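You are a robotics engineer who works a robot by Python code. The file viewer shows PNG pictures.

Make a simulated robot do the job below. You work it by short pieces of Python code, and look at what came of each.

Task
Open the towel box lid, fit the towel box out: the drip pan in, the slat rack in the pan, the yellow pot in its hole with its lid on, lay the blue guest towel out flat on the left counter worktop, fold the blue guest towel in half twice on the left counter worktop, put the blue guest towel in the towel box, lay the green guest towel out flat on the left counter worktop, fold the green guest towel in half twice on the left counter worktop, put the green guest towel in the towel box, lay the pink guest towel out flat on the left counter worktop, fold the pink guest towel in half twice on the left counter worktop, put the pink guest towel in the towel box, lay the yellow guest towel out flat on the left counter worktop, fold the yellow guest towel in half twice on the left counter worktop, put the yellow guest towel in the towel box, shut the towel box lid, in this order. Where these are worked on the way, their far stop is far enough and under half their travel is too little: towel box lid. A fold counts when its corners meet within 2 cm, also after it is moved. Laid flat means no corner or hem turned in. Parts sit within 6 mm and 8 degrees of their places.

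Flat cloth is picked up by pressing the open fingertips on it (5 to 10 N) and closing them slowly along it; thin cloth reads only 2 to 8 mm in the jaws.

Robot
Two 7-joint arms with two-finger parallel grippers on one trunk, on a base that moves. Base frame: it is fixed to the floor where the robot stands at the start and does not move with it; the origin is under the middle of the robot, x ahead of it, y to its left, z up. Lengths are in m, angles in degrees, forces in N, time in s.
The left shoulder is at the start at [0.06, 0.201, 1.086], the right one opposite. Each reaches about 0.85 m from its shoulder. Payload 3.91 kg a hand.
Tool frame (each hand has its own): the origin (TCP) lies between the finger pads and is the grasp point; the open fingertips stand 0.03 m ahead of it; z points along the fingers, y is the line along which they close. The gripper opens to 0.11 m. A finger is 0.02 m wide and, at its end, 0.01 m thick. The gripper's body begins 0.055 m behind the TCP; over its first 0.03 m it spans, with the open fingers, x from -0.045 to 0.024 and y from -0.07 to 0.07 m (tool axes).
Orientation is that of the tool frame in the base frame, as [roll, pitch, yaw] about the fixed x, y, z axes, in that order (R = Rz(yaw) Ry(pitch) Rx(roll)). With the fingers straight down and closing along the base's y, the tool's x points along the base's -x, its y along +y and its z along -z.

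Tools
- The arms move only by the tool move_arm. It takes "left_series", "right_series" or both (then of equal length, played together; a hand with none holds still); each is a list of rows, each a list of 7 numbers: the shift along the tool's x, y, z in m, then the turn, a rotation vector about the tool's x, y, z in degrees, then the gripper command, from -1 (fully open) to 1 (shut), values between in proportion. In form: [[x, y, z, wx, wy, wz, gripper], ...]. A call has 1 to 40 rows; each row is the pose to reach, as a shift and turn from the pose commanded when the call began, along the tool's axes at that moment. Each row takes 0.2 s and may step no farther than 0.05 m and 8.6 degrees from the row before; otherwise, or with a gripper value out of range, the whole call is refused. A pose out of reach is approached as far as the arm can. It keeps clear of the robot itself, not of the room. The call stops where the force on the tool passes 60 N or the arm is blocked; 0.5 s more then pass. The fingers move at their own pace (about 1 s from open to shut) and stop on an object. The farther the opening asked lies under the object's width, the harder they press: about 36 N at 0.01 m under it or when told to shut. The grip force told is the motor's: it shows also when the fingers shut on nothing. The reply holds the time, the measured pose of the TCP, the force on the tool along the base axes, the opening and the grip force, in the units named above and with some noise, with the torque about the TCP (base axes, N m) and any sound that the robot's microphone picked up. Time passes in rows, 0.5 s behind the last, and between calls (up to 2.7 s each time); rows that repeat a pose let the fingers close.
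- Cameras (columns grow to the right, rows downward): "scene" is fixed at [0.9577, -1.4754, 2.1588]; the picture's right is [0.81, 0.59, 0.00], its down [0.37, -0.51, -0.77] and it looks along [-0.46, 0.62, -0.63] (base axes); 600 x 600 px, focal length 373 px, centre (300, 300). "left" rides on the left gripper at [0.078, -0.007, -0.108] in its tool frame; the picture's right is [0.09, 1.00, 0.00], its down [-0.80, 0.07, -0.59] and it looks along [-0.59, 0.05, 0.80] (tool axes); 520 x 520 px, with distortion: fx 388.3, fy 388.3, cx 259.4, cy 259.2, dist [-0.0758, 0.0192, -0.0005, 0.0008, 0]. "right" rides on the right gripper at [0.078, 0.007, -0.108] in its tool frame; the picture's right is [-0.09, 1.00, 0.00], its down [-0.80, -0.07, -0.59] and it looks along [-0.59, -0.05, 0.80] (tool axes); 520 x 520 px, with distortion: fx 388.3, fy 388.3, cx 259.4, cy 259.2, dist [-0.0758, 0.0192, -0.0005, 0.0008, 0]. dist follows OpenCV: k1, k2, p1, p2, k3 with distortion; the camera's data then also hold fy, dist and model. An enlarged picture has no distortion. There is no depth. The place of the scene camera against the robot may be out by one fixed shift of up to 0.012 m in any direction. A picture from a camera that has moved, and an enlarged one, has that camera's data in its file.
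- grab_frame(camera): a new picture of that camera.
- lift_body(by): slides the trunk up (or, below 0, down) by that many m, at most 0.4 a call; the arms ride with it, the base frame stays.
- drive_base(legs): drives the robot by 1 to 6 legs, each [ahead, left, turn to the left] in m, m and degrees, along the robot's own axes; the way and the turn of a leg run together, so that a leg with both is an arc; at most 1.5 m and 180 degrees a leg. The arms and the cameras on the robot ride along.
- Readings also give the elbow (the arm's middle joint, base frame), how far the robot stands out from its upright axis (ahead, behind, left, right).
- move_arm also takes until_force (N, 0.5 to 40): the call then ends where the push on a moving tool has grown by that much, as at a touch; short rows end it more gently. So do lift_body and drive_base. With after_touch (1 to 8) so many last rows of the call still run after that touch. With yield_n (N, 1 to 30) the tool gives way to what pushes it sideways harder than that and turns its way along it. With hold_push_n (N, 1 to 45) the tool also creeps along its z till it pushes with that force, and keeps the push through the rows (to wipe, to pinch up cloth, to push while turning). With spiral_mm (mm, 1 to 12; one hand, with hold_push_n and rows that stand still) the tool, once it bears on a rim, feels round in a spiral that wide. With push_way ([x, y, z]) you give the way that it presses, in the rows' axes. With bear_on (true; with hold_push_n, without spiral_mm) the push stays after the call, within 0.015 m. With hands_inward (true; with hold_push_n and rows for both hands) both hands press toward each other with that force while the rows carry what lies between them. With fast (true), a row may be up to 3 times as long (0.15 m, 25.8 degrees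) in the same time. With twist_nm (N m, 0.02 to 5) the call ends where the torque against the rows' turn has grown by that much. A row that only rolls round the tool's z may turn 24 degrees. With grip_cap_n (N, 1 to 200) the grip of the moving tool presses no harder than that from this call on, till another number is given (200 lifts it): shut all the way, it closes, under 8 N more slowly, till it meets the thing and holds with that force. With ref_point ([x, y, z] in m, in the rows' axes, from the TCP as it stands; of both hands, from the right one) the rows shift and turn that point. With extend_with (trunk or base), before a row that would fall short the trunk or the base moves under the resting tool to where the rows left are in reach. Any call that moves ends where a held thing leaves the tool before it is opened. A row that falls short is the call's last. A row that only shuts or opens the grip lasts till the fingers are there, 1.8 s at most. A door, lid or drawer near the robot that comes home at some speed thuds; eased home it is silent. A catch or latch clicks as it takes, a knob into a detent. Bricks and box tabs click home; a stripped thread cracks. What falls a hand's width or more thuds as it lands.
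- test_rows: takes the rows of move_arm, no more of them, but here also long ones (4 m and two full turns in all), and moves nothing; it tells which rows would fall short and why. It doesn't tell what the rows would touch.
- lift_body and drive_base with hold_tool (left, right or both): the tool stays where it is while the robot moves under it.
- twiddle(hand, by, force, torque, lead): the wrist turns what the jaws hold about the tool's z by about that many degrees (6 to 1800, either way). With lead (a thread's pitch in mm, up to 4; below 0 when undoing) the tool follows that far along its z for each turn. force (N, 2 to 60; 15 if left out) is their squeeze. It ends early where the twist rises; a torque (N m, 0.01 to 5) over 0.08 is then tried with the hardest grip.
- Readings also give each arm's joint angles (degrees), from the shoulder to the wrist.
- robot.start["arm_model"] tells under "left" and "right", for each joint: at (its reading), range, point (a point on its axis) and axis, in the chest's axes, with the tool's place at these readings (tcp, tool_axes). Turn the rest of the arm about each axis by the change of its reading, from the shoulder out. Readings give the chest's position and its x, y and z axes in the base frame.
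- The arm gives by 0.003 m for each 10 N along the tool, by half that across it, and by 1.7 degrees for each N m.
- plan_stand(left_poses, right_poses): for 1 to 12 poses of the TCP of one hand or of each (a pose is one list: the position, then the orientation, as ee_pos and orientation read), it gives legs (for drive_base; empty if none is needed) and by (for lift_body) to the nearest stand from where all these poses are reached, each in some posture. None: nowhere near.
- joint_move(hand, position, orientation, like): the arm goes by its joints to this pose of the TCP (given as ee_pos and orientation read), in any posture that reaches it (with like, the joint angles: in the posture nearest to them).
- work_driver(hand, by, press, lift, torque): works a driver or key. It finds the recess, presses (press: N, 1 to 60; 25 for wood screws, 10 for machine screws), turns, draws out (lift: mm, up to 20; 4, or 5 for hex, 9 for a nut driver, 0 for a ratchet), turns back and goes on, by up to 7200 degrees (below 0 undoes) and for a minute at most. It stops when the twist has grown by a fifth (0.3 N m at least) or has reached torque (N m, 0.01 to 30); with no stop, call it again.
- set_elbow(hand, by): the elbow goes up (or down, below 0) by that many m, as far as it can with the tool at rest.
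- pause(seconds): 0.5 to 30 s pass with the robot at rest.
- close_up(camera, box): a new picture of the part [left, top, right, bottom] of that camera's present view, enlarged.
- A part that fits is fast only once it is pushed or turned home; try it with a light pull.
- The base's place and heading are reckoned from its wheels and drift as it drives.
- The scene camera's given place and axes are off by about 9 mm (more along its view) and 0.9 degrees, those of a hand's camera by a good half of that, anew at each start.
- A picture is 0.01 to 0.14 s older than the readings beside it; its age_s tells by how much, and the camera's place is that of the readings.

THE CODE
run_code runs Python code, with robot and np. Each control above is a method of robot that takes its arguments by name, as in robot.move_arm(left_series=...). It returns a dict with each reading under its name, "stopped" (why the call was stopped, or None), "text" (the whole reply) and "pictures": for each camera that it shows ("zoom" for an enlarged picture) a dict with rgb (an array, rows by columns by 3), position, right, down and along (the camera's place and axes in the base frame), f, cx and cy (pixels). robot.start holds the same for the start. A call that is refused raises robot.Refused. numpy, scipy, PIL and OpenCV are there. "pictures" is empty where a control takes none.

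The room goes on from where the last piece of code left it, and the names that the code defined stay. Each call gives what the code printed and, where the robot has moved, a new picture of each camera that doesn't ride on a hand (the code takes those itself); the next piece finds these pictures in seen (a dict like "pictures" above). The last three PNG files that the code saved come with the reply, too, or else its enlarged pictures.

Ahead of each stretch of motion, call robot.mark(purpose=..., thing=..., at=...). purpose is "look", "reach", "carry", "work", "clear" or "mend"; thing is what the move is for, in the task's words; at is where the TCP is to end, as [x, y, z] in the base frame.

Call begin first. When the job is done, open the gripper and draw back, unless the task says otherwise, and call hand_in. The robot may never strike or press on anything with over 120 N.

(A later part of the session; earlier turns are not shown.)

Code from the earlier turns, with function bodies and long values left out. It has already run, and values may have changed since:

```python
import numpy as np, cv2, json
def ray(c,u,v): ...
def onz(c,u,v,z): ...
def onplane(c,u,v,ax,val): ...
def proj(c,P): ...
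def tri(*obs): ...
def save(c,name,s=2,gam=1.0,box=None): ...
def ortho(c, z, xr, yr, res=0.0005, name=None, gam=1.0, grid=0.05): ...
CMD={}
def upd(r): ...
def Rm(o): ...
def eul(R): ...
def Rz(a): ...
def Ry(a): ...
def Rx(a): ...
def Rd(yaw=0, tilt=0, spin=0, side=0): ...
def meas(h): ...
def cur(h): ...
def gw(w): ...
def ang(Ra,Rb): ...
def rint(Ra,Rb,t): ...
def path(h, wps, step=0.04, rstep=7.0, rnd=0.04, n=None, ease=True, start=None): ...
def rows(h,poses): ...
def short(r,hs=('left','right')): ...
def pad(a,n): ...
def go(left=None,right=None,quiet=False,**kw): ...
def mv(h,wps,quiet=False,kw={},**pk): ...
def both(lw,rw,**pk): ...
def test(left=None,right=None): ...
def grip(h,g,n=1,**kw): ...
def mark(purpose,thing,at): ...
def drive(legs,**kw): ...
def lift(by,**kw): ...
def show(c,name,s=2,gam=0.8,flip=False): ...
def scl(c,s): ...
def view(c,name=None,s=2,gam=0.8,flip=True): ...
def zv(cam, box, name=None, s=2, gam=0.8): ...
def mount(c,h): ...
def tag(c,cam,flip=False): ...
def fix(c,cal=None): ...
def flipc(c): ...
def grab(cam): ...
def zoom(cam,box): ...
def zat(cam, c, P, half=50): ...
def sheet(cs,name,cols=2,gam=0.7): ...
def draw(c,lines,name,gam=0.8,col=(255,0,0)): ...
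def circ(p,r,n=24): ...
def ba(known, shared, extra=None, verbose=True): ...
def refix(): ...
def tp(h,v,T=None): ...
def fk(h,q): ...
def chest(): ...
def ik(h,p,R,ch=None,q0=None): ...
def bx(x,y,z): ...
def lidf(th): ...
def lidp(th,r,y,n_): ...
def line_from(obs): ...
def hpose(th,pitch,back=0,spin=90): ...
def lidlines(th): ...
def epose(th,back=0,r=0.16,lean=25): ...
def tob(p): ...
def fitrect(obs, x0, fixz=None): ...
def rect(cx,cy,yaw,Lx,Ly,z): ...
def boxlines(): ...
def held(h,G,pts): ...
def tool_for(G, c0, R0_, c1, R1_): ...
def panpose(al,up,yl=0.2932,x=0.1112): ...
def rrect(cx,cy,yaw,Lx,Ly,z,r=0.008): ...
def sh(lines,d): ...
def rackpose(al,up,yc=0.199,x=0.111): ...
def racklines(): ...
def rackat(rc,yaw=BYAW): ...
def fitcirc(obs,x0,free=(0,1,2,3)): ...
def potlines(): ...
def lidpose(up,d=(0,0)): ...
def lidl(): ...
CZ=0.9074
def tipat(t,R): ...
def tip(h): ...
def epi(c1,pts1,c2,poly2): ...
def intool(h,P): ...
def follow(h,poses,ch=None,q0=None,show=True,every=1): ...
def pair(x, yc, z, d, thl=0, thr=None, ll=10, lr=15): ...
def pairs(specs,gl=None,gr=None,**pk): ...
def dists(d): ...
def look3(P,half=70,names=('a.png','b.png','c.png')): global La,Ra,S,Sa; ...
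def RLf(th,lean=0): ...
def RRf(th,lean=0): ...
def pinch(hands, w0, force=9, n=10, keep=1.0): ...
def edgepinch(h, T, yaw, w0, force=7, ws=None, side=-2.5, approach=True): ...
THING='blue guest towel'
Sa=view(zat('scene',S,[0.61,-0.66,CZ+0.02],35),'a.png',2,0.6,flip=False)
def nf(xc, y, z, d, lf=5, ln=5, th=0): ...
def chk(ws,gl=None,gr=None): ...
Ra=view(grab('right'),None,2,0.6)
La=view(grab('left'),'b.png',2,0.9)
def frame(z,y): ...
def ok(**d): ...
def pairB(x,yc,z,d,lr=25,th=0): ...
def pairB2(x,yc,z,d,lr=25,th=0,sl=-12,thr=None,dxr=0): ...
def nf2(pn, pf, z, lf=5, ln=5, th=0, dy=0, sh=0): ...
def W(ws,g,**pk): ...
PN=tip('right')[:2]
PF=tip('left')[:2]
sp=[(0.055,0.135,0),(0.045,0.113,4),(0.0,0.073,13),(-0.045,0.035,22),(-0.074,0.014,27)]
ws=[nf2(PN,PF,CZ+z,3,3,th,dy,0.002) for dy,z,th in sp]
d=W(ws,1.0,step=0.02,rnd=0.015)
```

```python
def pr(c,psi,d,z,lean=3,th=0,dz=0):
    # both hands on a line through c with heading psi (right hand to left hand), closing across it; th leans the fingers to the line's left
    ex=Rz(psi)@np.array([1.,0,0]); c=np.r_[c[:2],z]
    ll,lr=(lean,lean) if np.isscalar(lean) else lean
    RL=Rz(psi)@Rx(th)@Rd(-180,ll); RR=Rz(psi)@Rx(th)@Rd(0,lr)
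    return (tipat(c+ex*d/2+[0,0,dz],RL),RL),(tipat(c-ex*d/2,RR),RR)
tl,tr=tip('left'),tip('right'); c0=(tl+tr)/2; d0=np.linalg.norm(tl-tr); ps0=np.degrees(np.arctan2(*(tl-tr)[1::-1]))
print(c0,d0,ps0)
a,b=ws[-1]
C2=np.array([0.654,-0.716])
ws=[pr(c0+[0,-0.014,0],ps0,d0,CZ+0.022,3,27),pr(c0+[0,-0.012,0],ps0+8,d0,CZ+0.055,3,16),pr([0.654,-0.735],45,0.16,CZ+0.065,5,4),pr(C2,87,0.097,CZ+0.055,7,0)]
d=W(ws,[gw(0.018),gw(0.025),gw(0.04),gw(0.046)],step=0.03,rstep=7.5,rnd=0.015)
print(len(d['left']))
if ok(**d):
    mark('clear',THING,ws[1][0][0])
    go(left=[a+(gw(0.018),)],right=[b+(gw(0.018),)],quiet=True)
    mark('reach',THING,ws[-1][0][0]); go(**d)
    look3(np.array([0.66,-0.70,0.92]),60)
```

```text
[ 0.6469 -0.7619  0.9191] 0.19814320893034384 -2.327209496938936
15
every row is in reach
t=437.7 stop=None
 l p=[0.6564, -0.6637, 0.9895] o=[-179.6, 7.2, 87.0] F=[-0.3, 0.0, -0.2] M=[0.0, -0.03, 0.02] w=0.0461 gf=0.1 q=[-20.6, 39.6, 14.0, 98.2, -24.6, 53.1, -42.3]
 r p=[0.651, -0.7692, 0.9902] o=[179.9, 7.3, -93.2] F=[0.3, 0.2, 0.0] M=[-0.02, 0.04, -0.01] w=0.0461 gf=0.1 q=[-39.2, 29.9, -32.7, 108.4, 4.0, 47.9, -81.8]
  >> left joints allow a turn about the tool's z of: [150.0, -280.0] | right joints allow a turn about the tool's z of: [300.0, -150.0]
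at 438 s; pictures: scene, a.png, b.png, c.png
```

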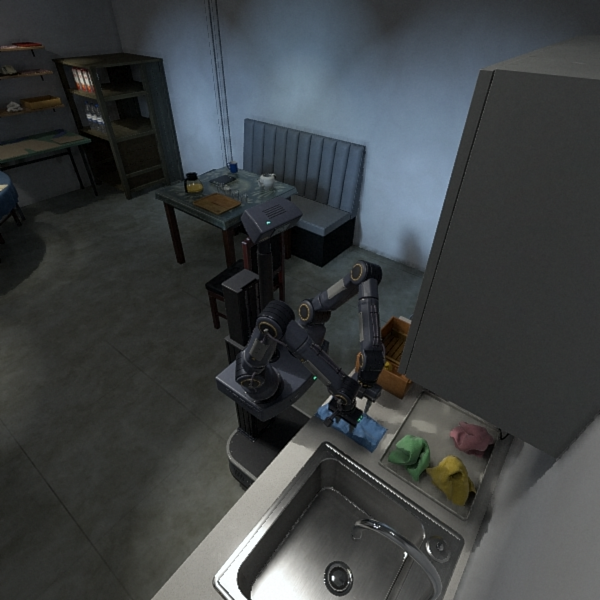

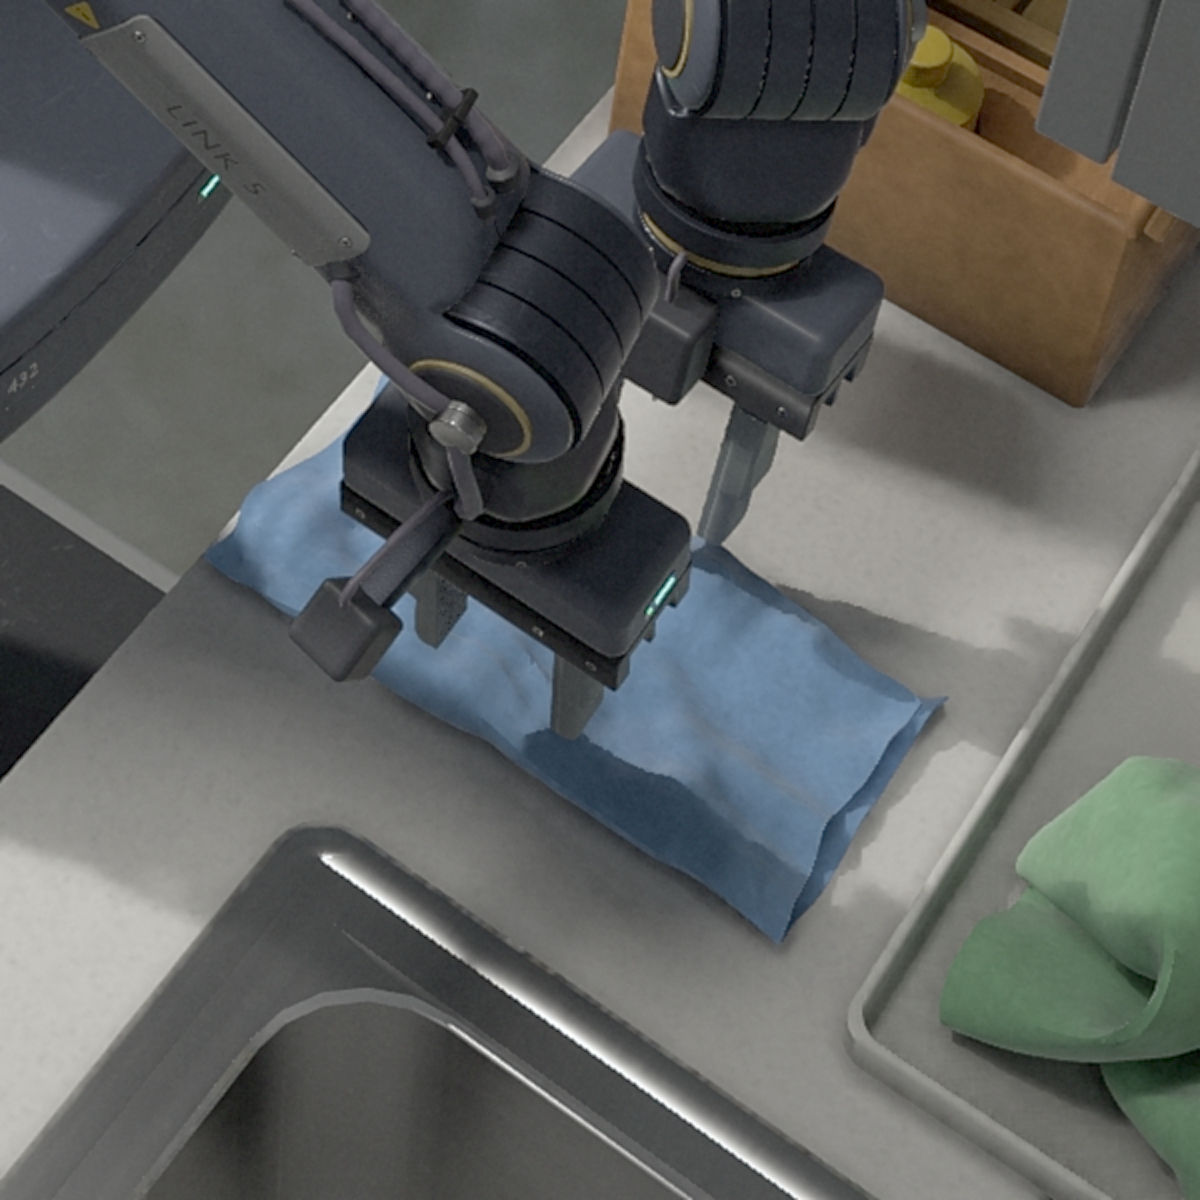

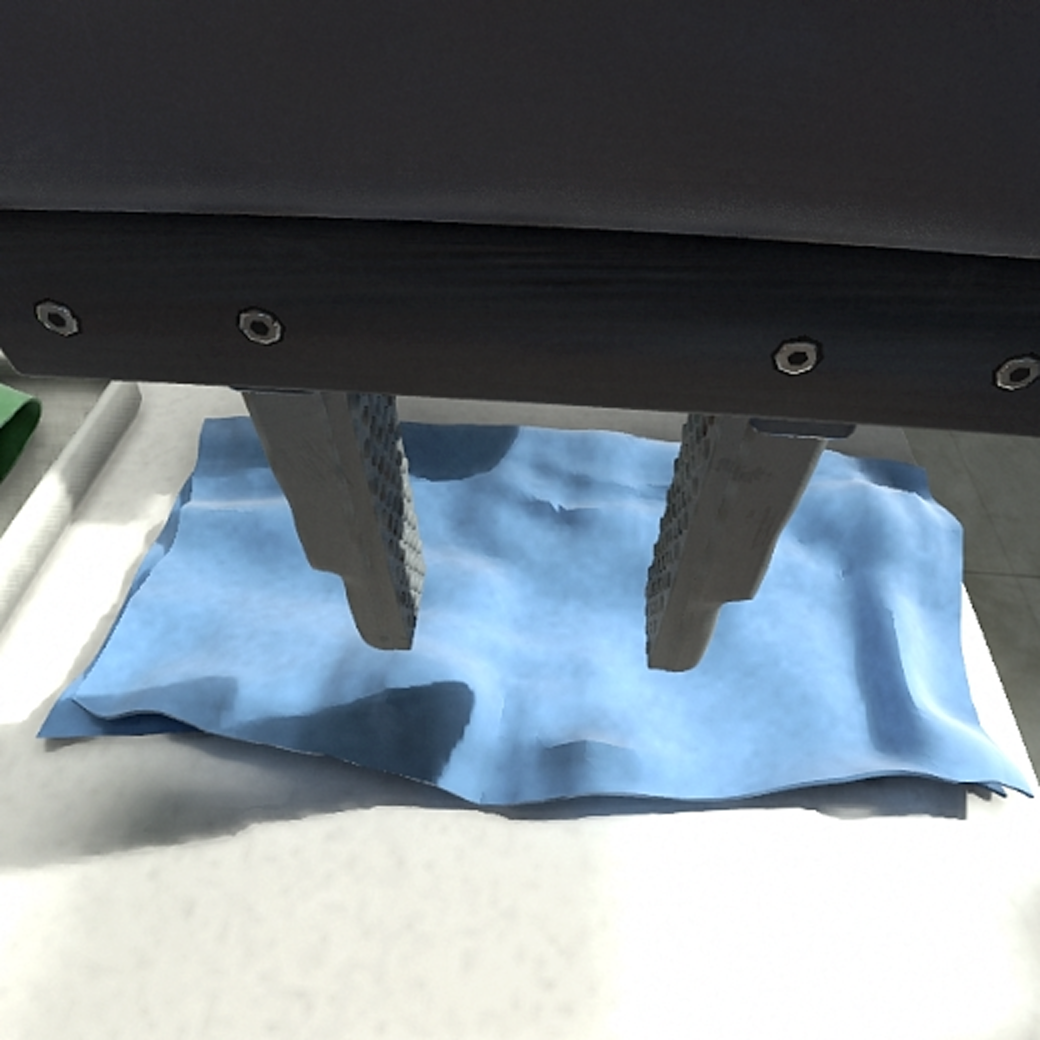

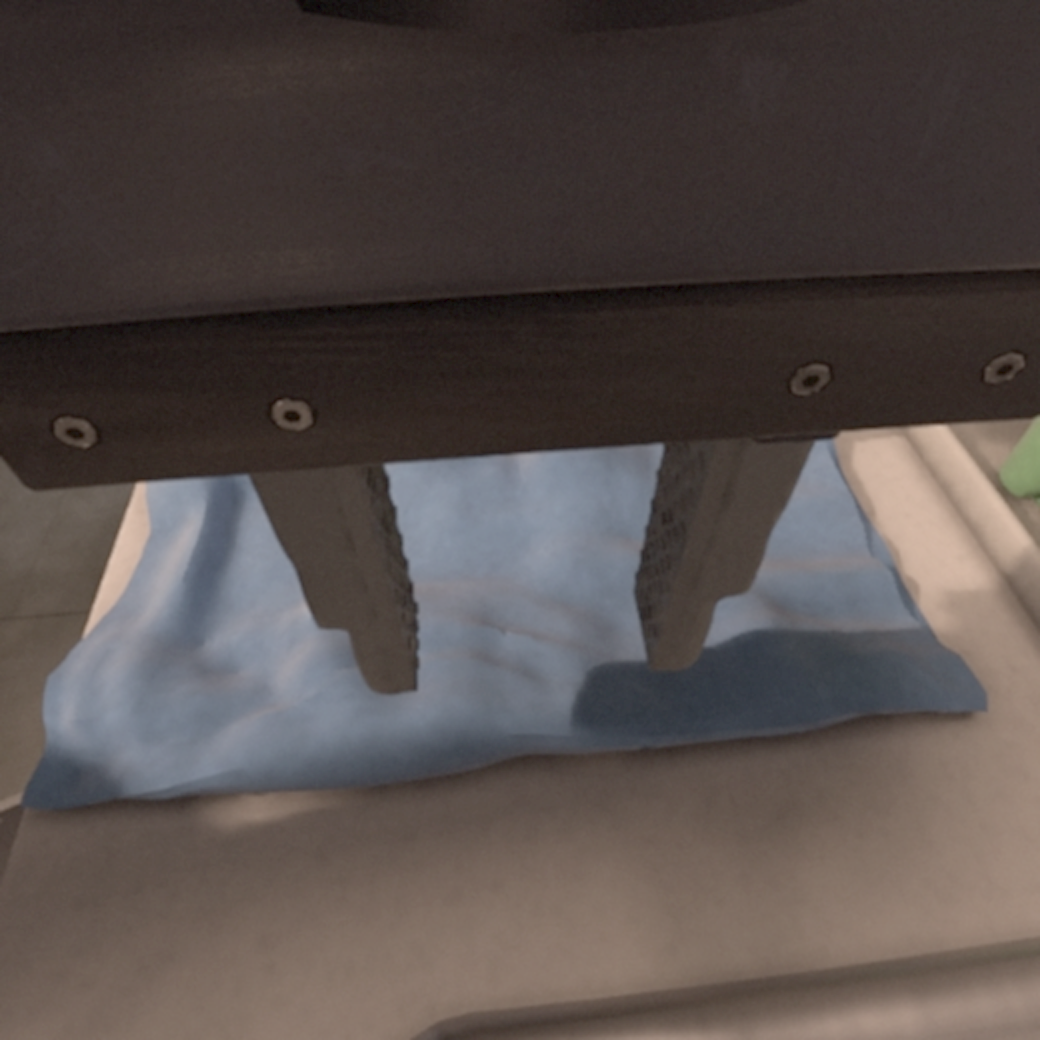

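```python
z=CZ+0.007
print('L: far top',onz(La,74,700,z+0.004),'far bot',onz(La,37,737,z+0.002),'near top',onz(La,1033,795,z),'near bot',onz(La,1003,797,z-0.003))
print('L hem',[onz(La,*uv,z)[:2] for uv in [(330,757),(480,803),(530,803),(650,797),(750,793)]])
print('L fold',onz(La,203,420,z),onz(La,922,468,z))
print('R fold ends',onz(Ra,22,805,z),onz(Ra,987,708,z),[onz(Ra,*uv,z)[:2] for uv in [(400,780),(520,757),(650,747)]])
print(tri((La,203,420),(Ra,987,705)),tri((La,922,468),(Ra,22,803)))
print(tri((La,74,700),(Sa,920,700)),tri((La,37,737),(Sa,947,698)))
print(tip('left'),tip('right'))
```

```text
L: far top [ 0.7692 -0.6669  0.9184] far bot [ 0.7755 -0.6573  0.9164] near top [ 0.5325 -0.653   0.9144] near bot [ 0.5383 -0.6537  0.9114]
L hem [array([ 0.703 , -0.6574]), array([ 0.6661, -0.6476]), array([ 0.6546, -0.6481]), array([ 0.6265, -0.6506]), array([ 0.6025, -0.6522])]
L fold [ 0.7731 -0.7811  0.9144] [ 0.5226 -0.7699  0.9144]
R fold ends [ 0.5247 -0.7629  0.9144] [ 0.7721 -0.7743  0.9144] [array([ 0.6183, -0.769 ]), array([ 0.6483, -0.7674]), array([ 0.6811, -0.7699])]
(array([ 0.7697, -0.7755,  0.9189]), [0.0004, 0.0004]) (array([ 0.5267, -0.7645,  0.9189]), [0.0005, 0.0005])
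(array([ 0.7733, -0.6668,  0.9164]), [0.003, 0.003]) (array([ 0.7806, -0.6578,  0.9129]), [0.0029, 0.0029])
[ 0.656  -0.6674  0.9597] [ 0.6512 -0.7654  0.9604]
at 438 s; pictures: none, as the robot has not moved
```

```python
def line(pl,pr_):
    pl=np.array(pl[:2]);pr_=np.array(pr_[:2]); v=pl-pr_
    return (pl+pr_)/2,np.degrees(np.arctan2(v[1],v[0])),np.linalg.norm(v)
C2,PS2,D2=line([0.654,-0.666],[0.6485,-0.759]); print(C2,PS2,D2)
a,b=pr(C2,PS2,D2,CZ+0.0075,6)
d=W([(a,b)],gw(0.046),step=0.02)
if ok(**d):
    mark('reach',THING,a[0]); go(**d,quiet=True)
    a,b=pr(C2,PS2,D2,CZ+0.0055,6)
    gs=[gw(w) for w in np.linspace(0.046,0.008,7)]+[1.0]
    mark('work',THING,a[0]); go(left=[a+(g,) for g in gs],right=[b+(g,) for g in gs],hold_push_n=9); CMD.clear()
    print(tip('left'),tip('right'))
    look3(np.array([0.66,-0.70,0.92]),60)
```

```text
[ 0.6512 -0.7125] 86.61548204769021 0.09316249245270328
every row is in reach
t=452.0 stop=None
 l p=[0.6547, -0.6632, 0.9429] o=[180.0, 6.4, 87.0] F=[-0.5, 0.4, 8.8] M=[0.08, -0.13, 0.04] w=0.0086 gf=35.5 q=[-20.9, 44.4, 11.3, 100.4, -27.8, 46.4, -40.2]
 r p=[0.6477, -0.7627, 0.9418] o=[179.9, 6.1, -93.2] F=[0.0, -0.3, 9.3] M=[0.01, 0.09, 0.0] w=0.0029 gf=17.0 q=[-35.9, 36.1, -29.8, 110.9, 5.2, 39.5, -82.2]
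  >> left joints allow a turn about the tool's z of: [160.0, -150.0] | right joints allow a turn about the tool's z of: [150.0, -150.0]
[ 0.6545 -0.6665  0.9131] [ 0.6478 -0.7595  0.912 ]
at 452 s; pictures: scene, a.png, b.png, c.png
```

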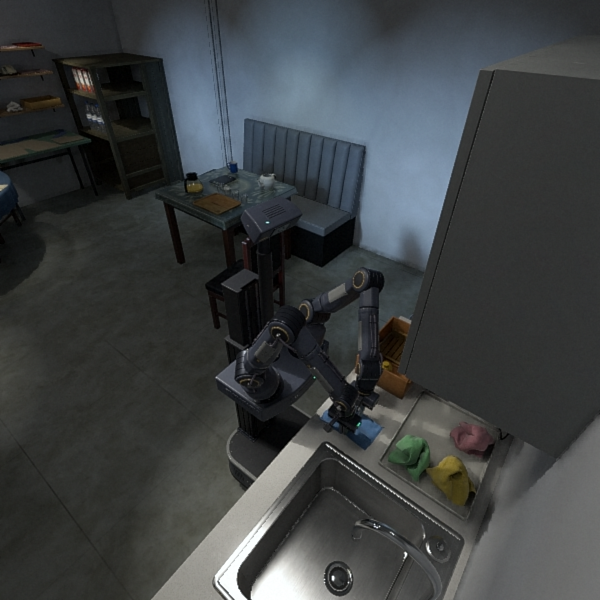

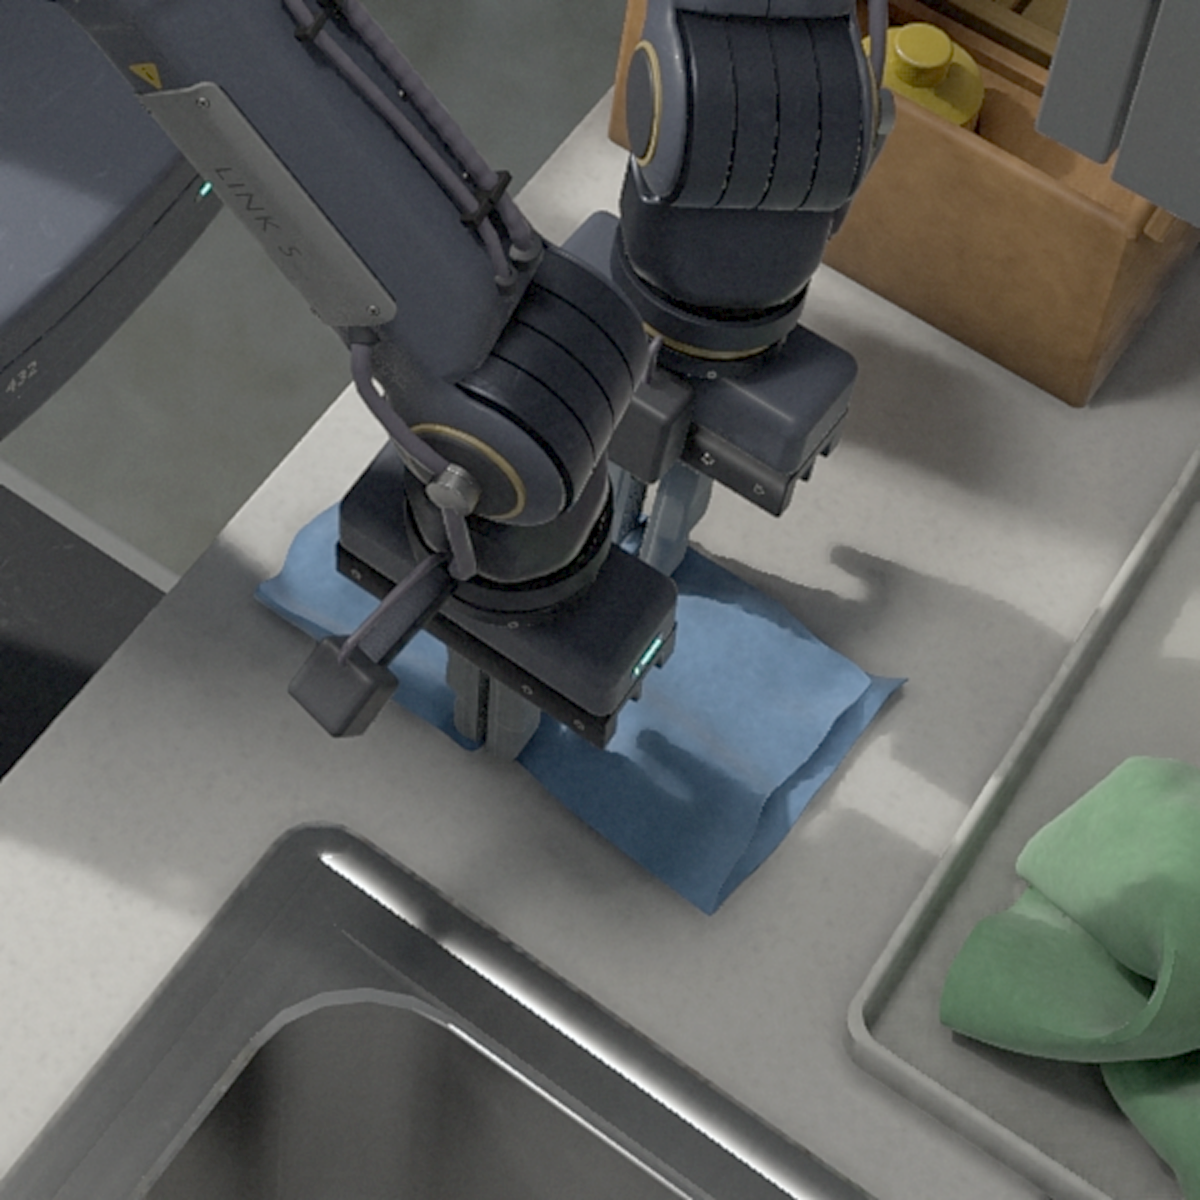

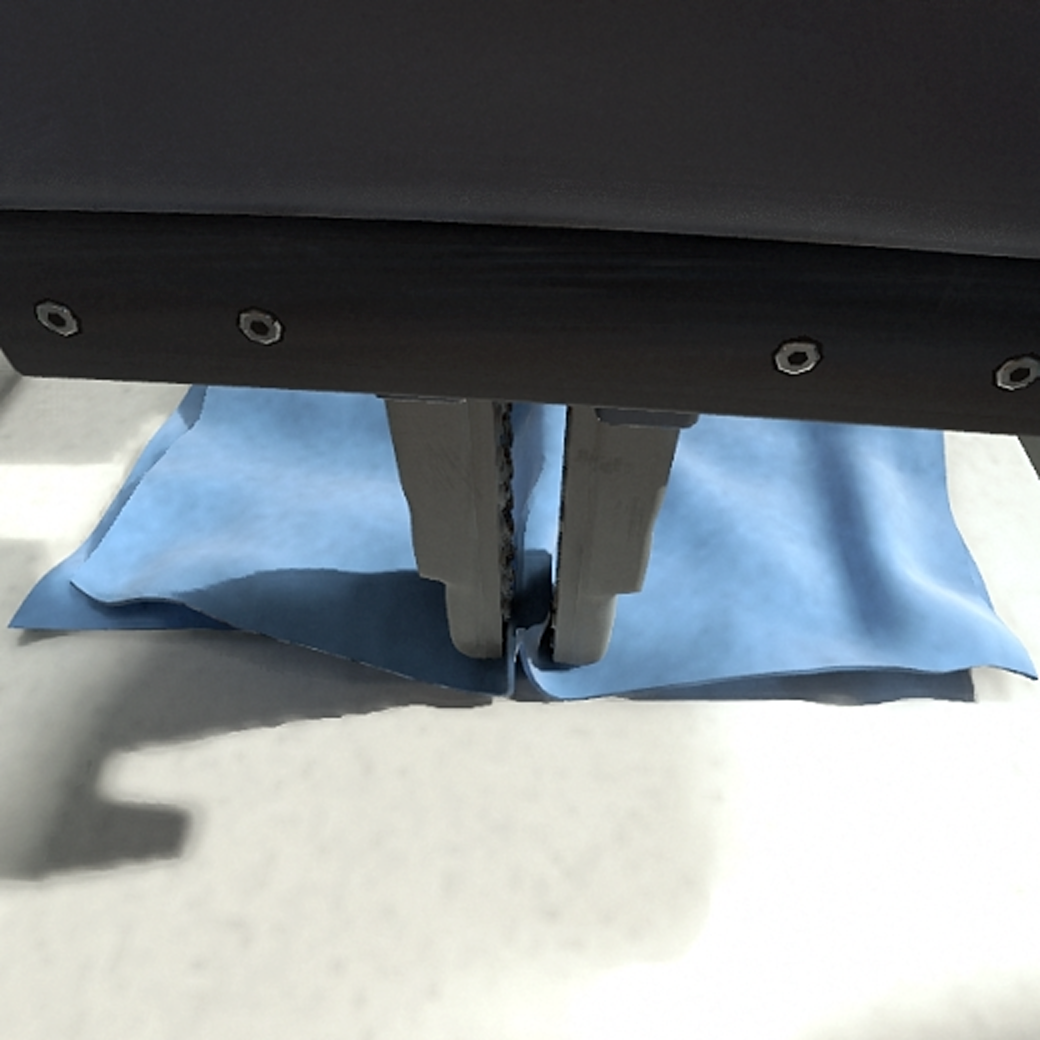

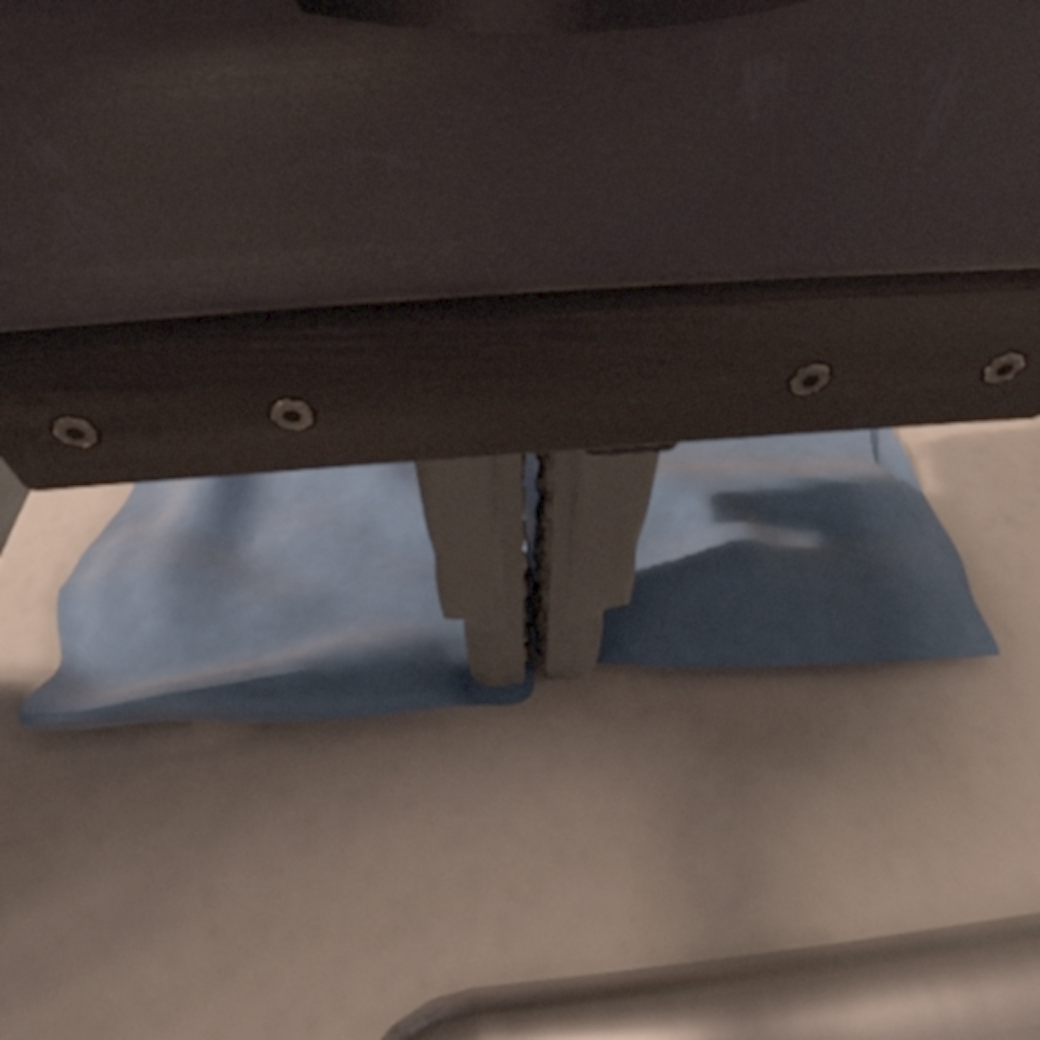

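```python
z=CZ+0.007
print('L: far top',onz(La,70,580,z+0.004),'far bot',onz(La,8,628,z+0.002),'near top',onz(La,1038,678,z))
print('R fold ends',onz(Ra,20,718,z),onz(Ra,998,652,z))
z1=zv('left',[420,530,640,750],'a.png',2,0.5); z2=zv('right',[420,560,640,780],'b.png',2,0.45); z3=zv('left',[820,560,1040,780],'c.png',2,0.7)
```

```text
L: far top [ 0.7503 -0.668   0.9184] far bot [ 0.7594 -0.6569  0.9164] near top [ 0.5538 -0.6548  0.9144]
R fold ends [ 0.5461 -0.7636  0.9144] [ 0.7425 -0.7791  0.9144]
at 452 s; pictures: a.png, b.png, c.png
```

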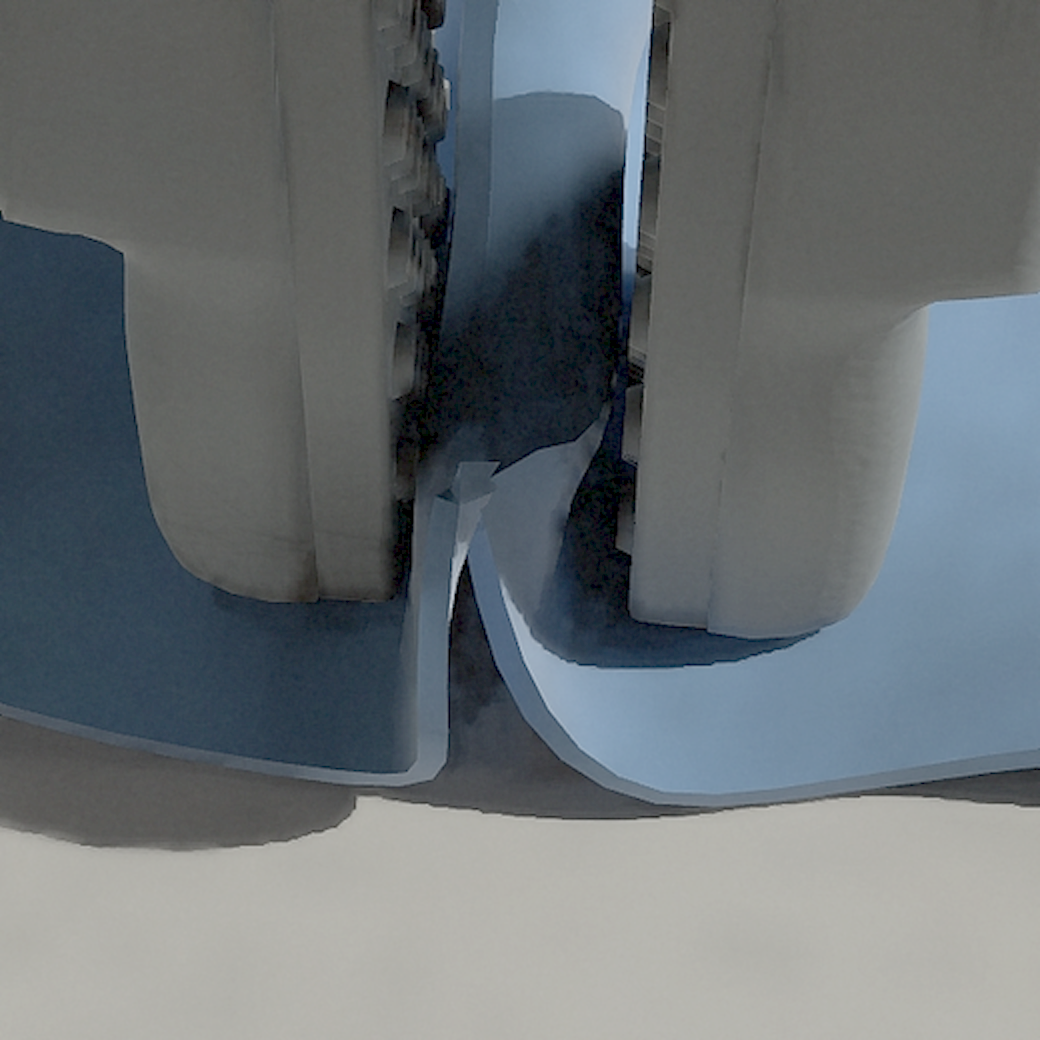

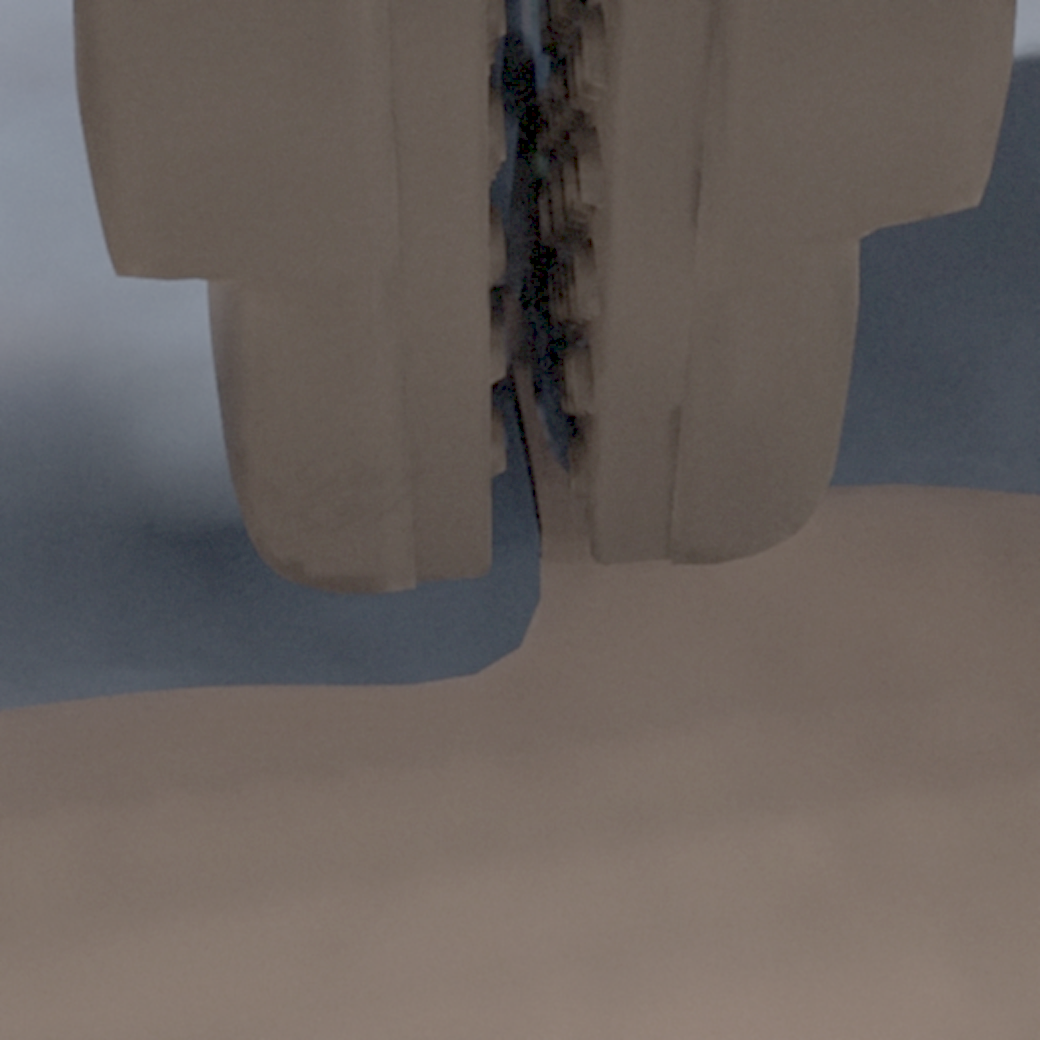

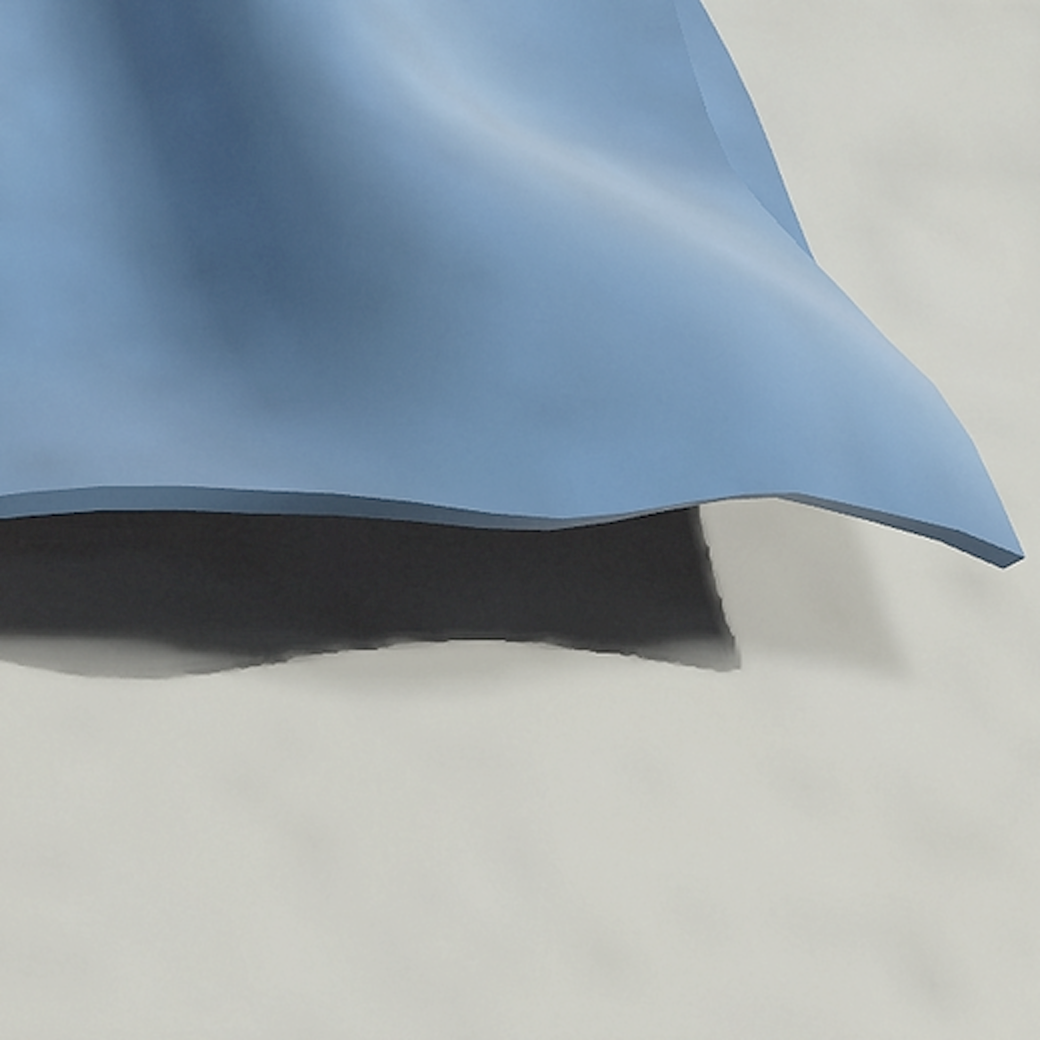

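```python
C2,PS2,D2=line(tip('left'),tip('right')); print(C2,PS2,D2)
ws=[pr(C2,PS2,D2-0.001,CZ+0.135,6)]
d=W(ws,1.0,step=0.025)
if ok(**d):
    mark('work',THING,ws[-1][0][0]); go(**d)
    look3(np.array([0.66,-0.70,0.97]),60)
```

```text
[ 0.6512 -0.713 ] 85.87866254888803 0.09321569321455396
every row is in reach
t=453.9 stop=None
 l p=[0.654, -0.6643, 1.0684] o=[180.0, 5.7, 85.5] F=[-0.4, -0.4, -0.2] M=[0.04, -0.06, 0.01] w=0.0083 gf=35.8 q=[-23.1, 33.6, 16.4, 91.7, -22.1, 66.7, -44.1]
 r p=[0.6475, -0.7619, 1.0695] o=[180.0, 5.9, -94.4] F=[0.2, 0.5, -0.6] M=[-0.06, 0.04, 0.01] w=0.0029 gf=16.1 q=[-46.8, 22.7, -34.8, 102.1, -1.3, 62.1, -73.1]
  >> left joints allow a turn about the tool's z of: [150.0, -150.0] | right joints allow a turn about the tool's z of: [150.0, -110.0]
at 455 s; pictures: scene, a.png, b.png, c.png
```

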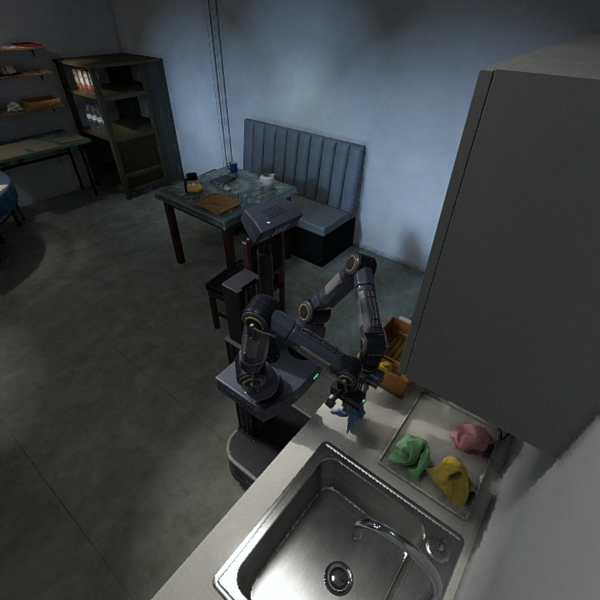

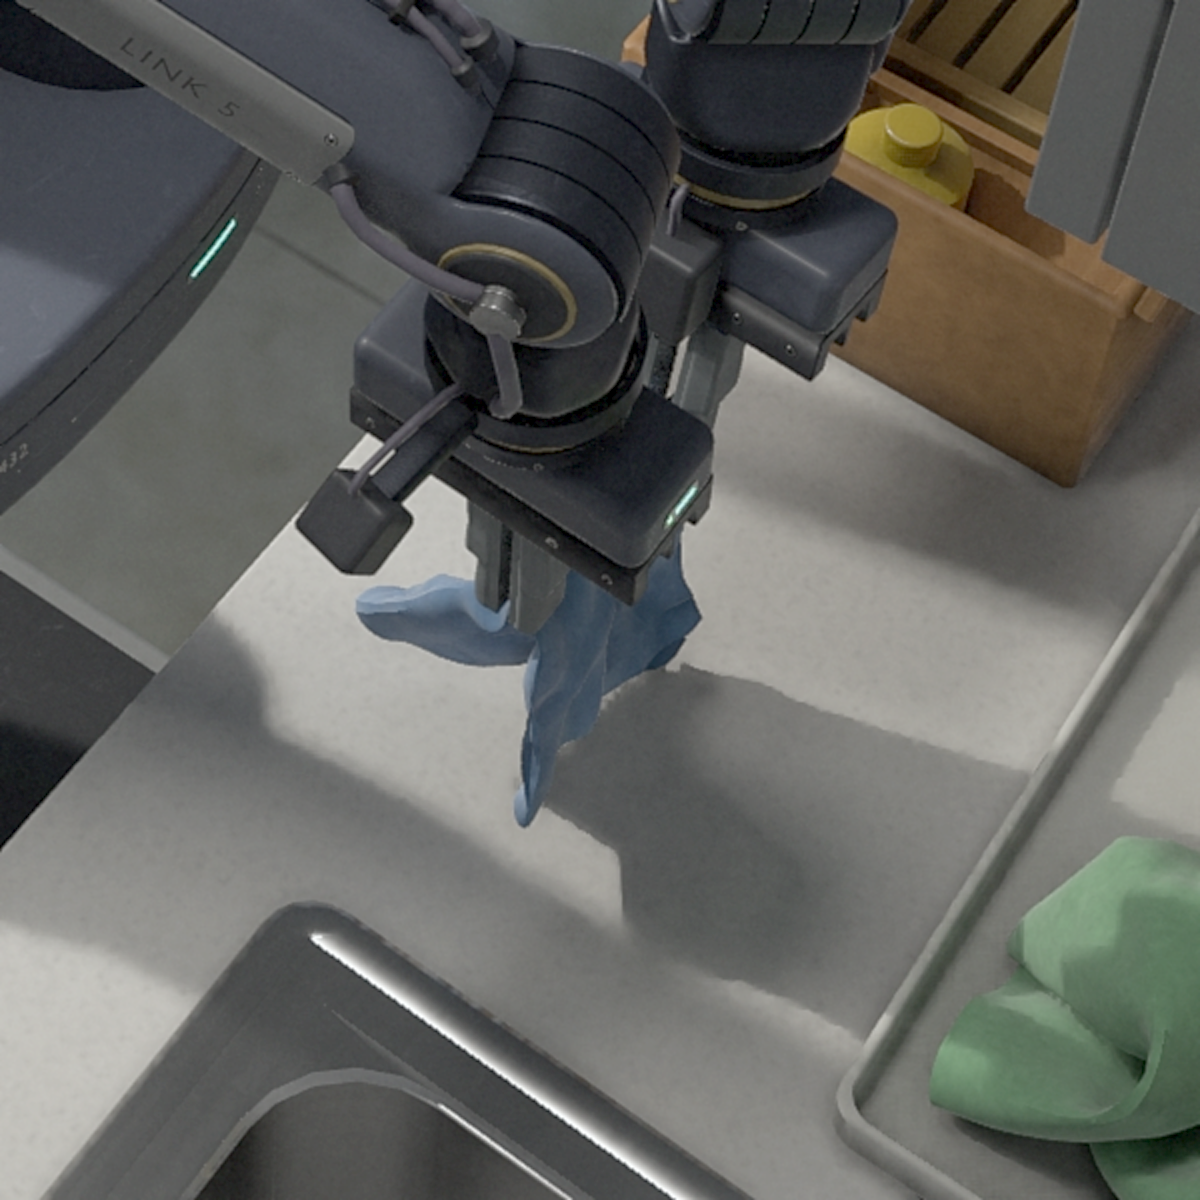

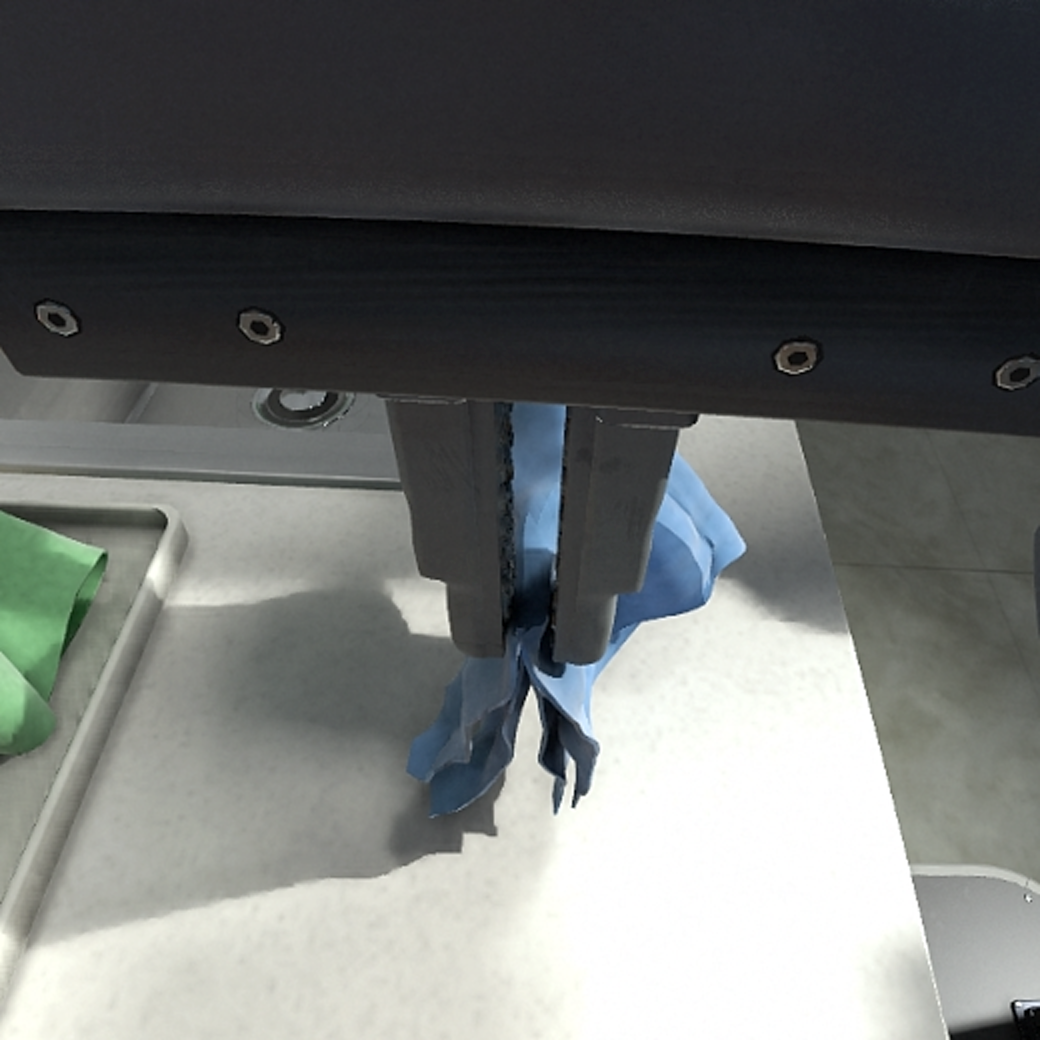

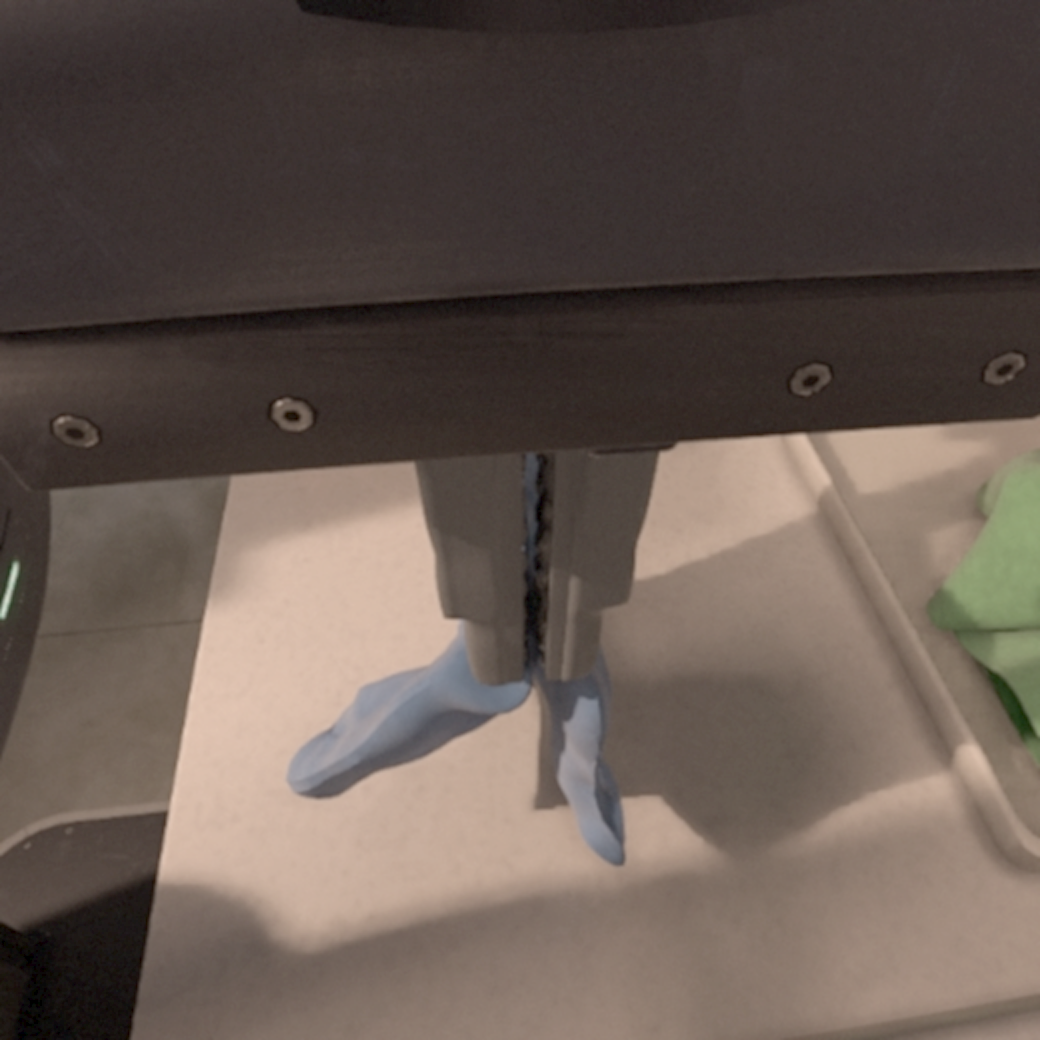

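```python
ex2=Rz(PS2-90)@np.array([1.,0,0])
sp=[(-0.052,0.128,16),(-0.045,0.100,22),(-0.005,0.063,26),(0.036,0.031,28),(0.058,0.018,28)]
ws=[pr(C2+ex2[:2]*dx,PS2,D2-0.001,CZ+z,6,th) for dx,z,th in sp]
d=W(ws,1.0,step=0.018,rnd=0.015)
if ok(**d):
    mark('work',THING,ws[-1][0][0]); go(**d)
    look3(np.array([0.66,-0.70,0.92]),50)
```

```text
every row is in reach
t=457.8 stop=None
 l p=[0.7257, -0.6691, 0.9472] o=[-151.8, 5.1, 88.5] F=[-0.7, -0.5, 0.3] M=[0.04, -0.1, 0.01] w=0.0083 gf=35.1 q=[-14.6, 65.9, 14.5, 58.2, -13.9, 88.9, -57.2]
 r p=[0.7193, -0.7681, 0.9492] o=[152.3, 5.3, -96.9] F=[-0.3, 0.6, 0.1] M=[-0.04, -0.02, 0.03] w=0.0029 gf=16.1 q=[-22.8, 56.5, -27.7, 71.5, 12.3, 84.4, -85.1]
  >> left joints allow a turn about the tool's z of: [130.0, -150.0] | right joints allow a turn about the tool's z of: [150.0, -130.0]
at 458 s; pictures: scene, a.png, b.png, c.png
```

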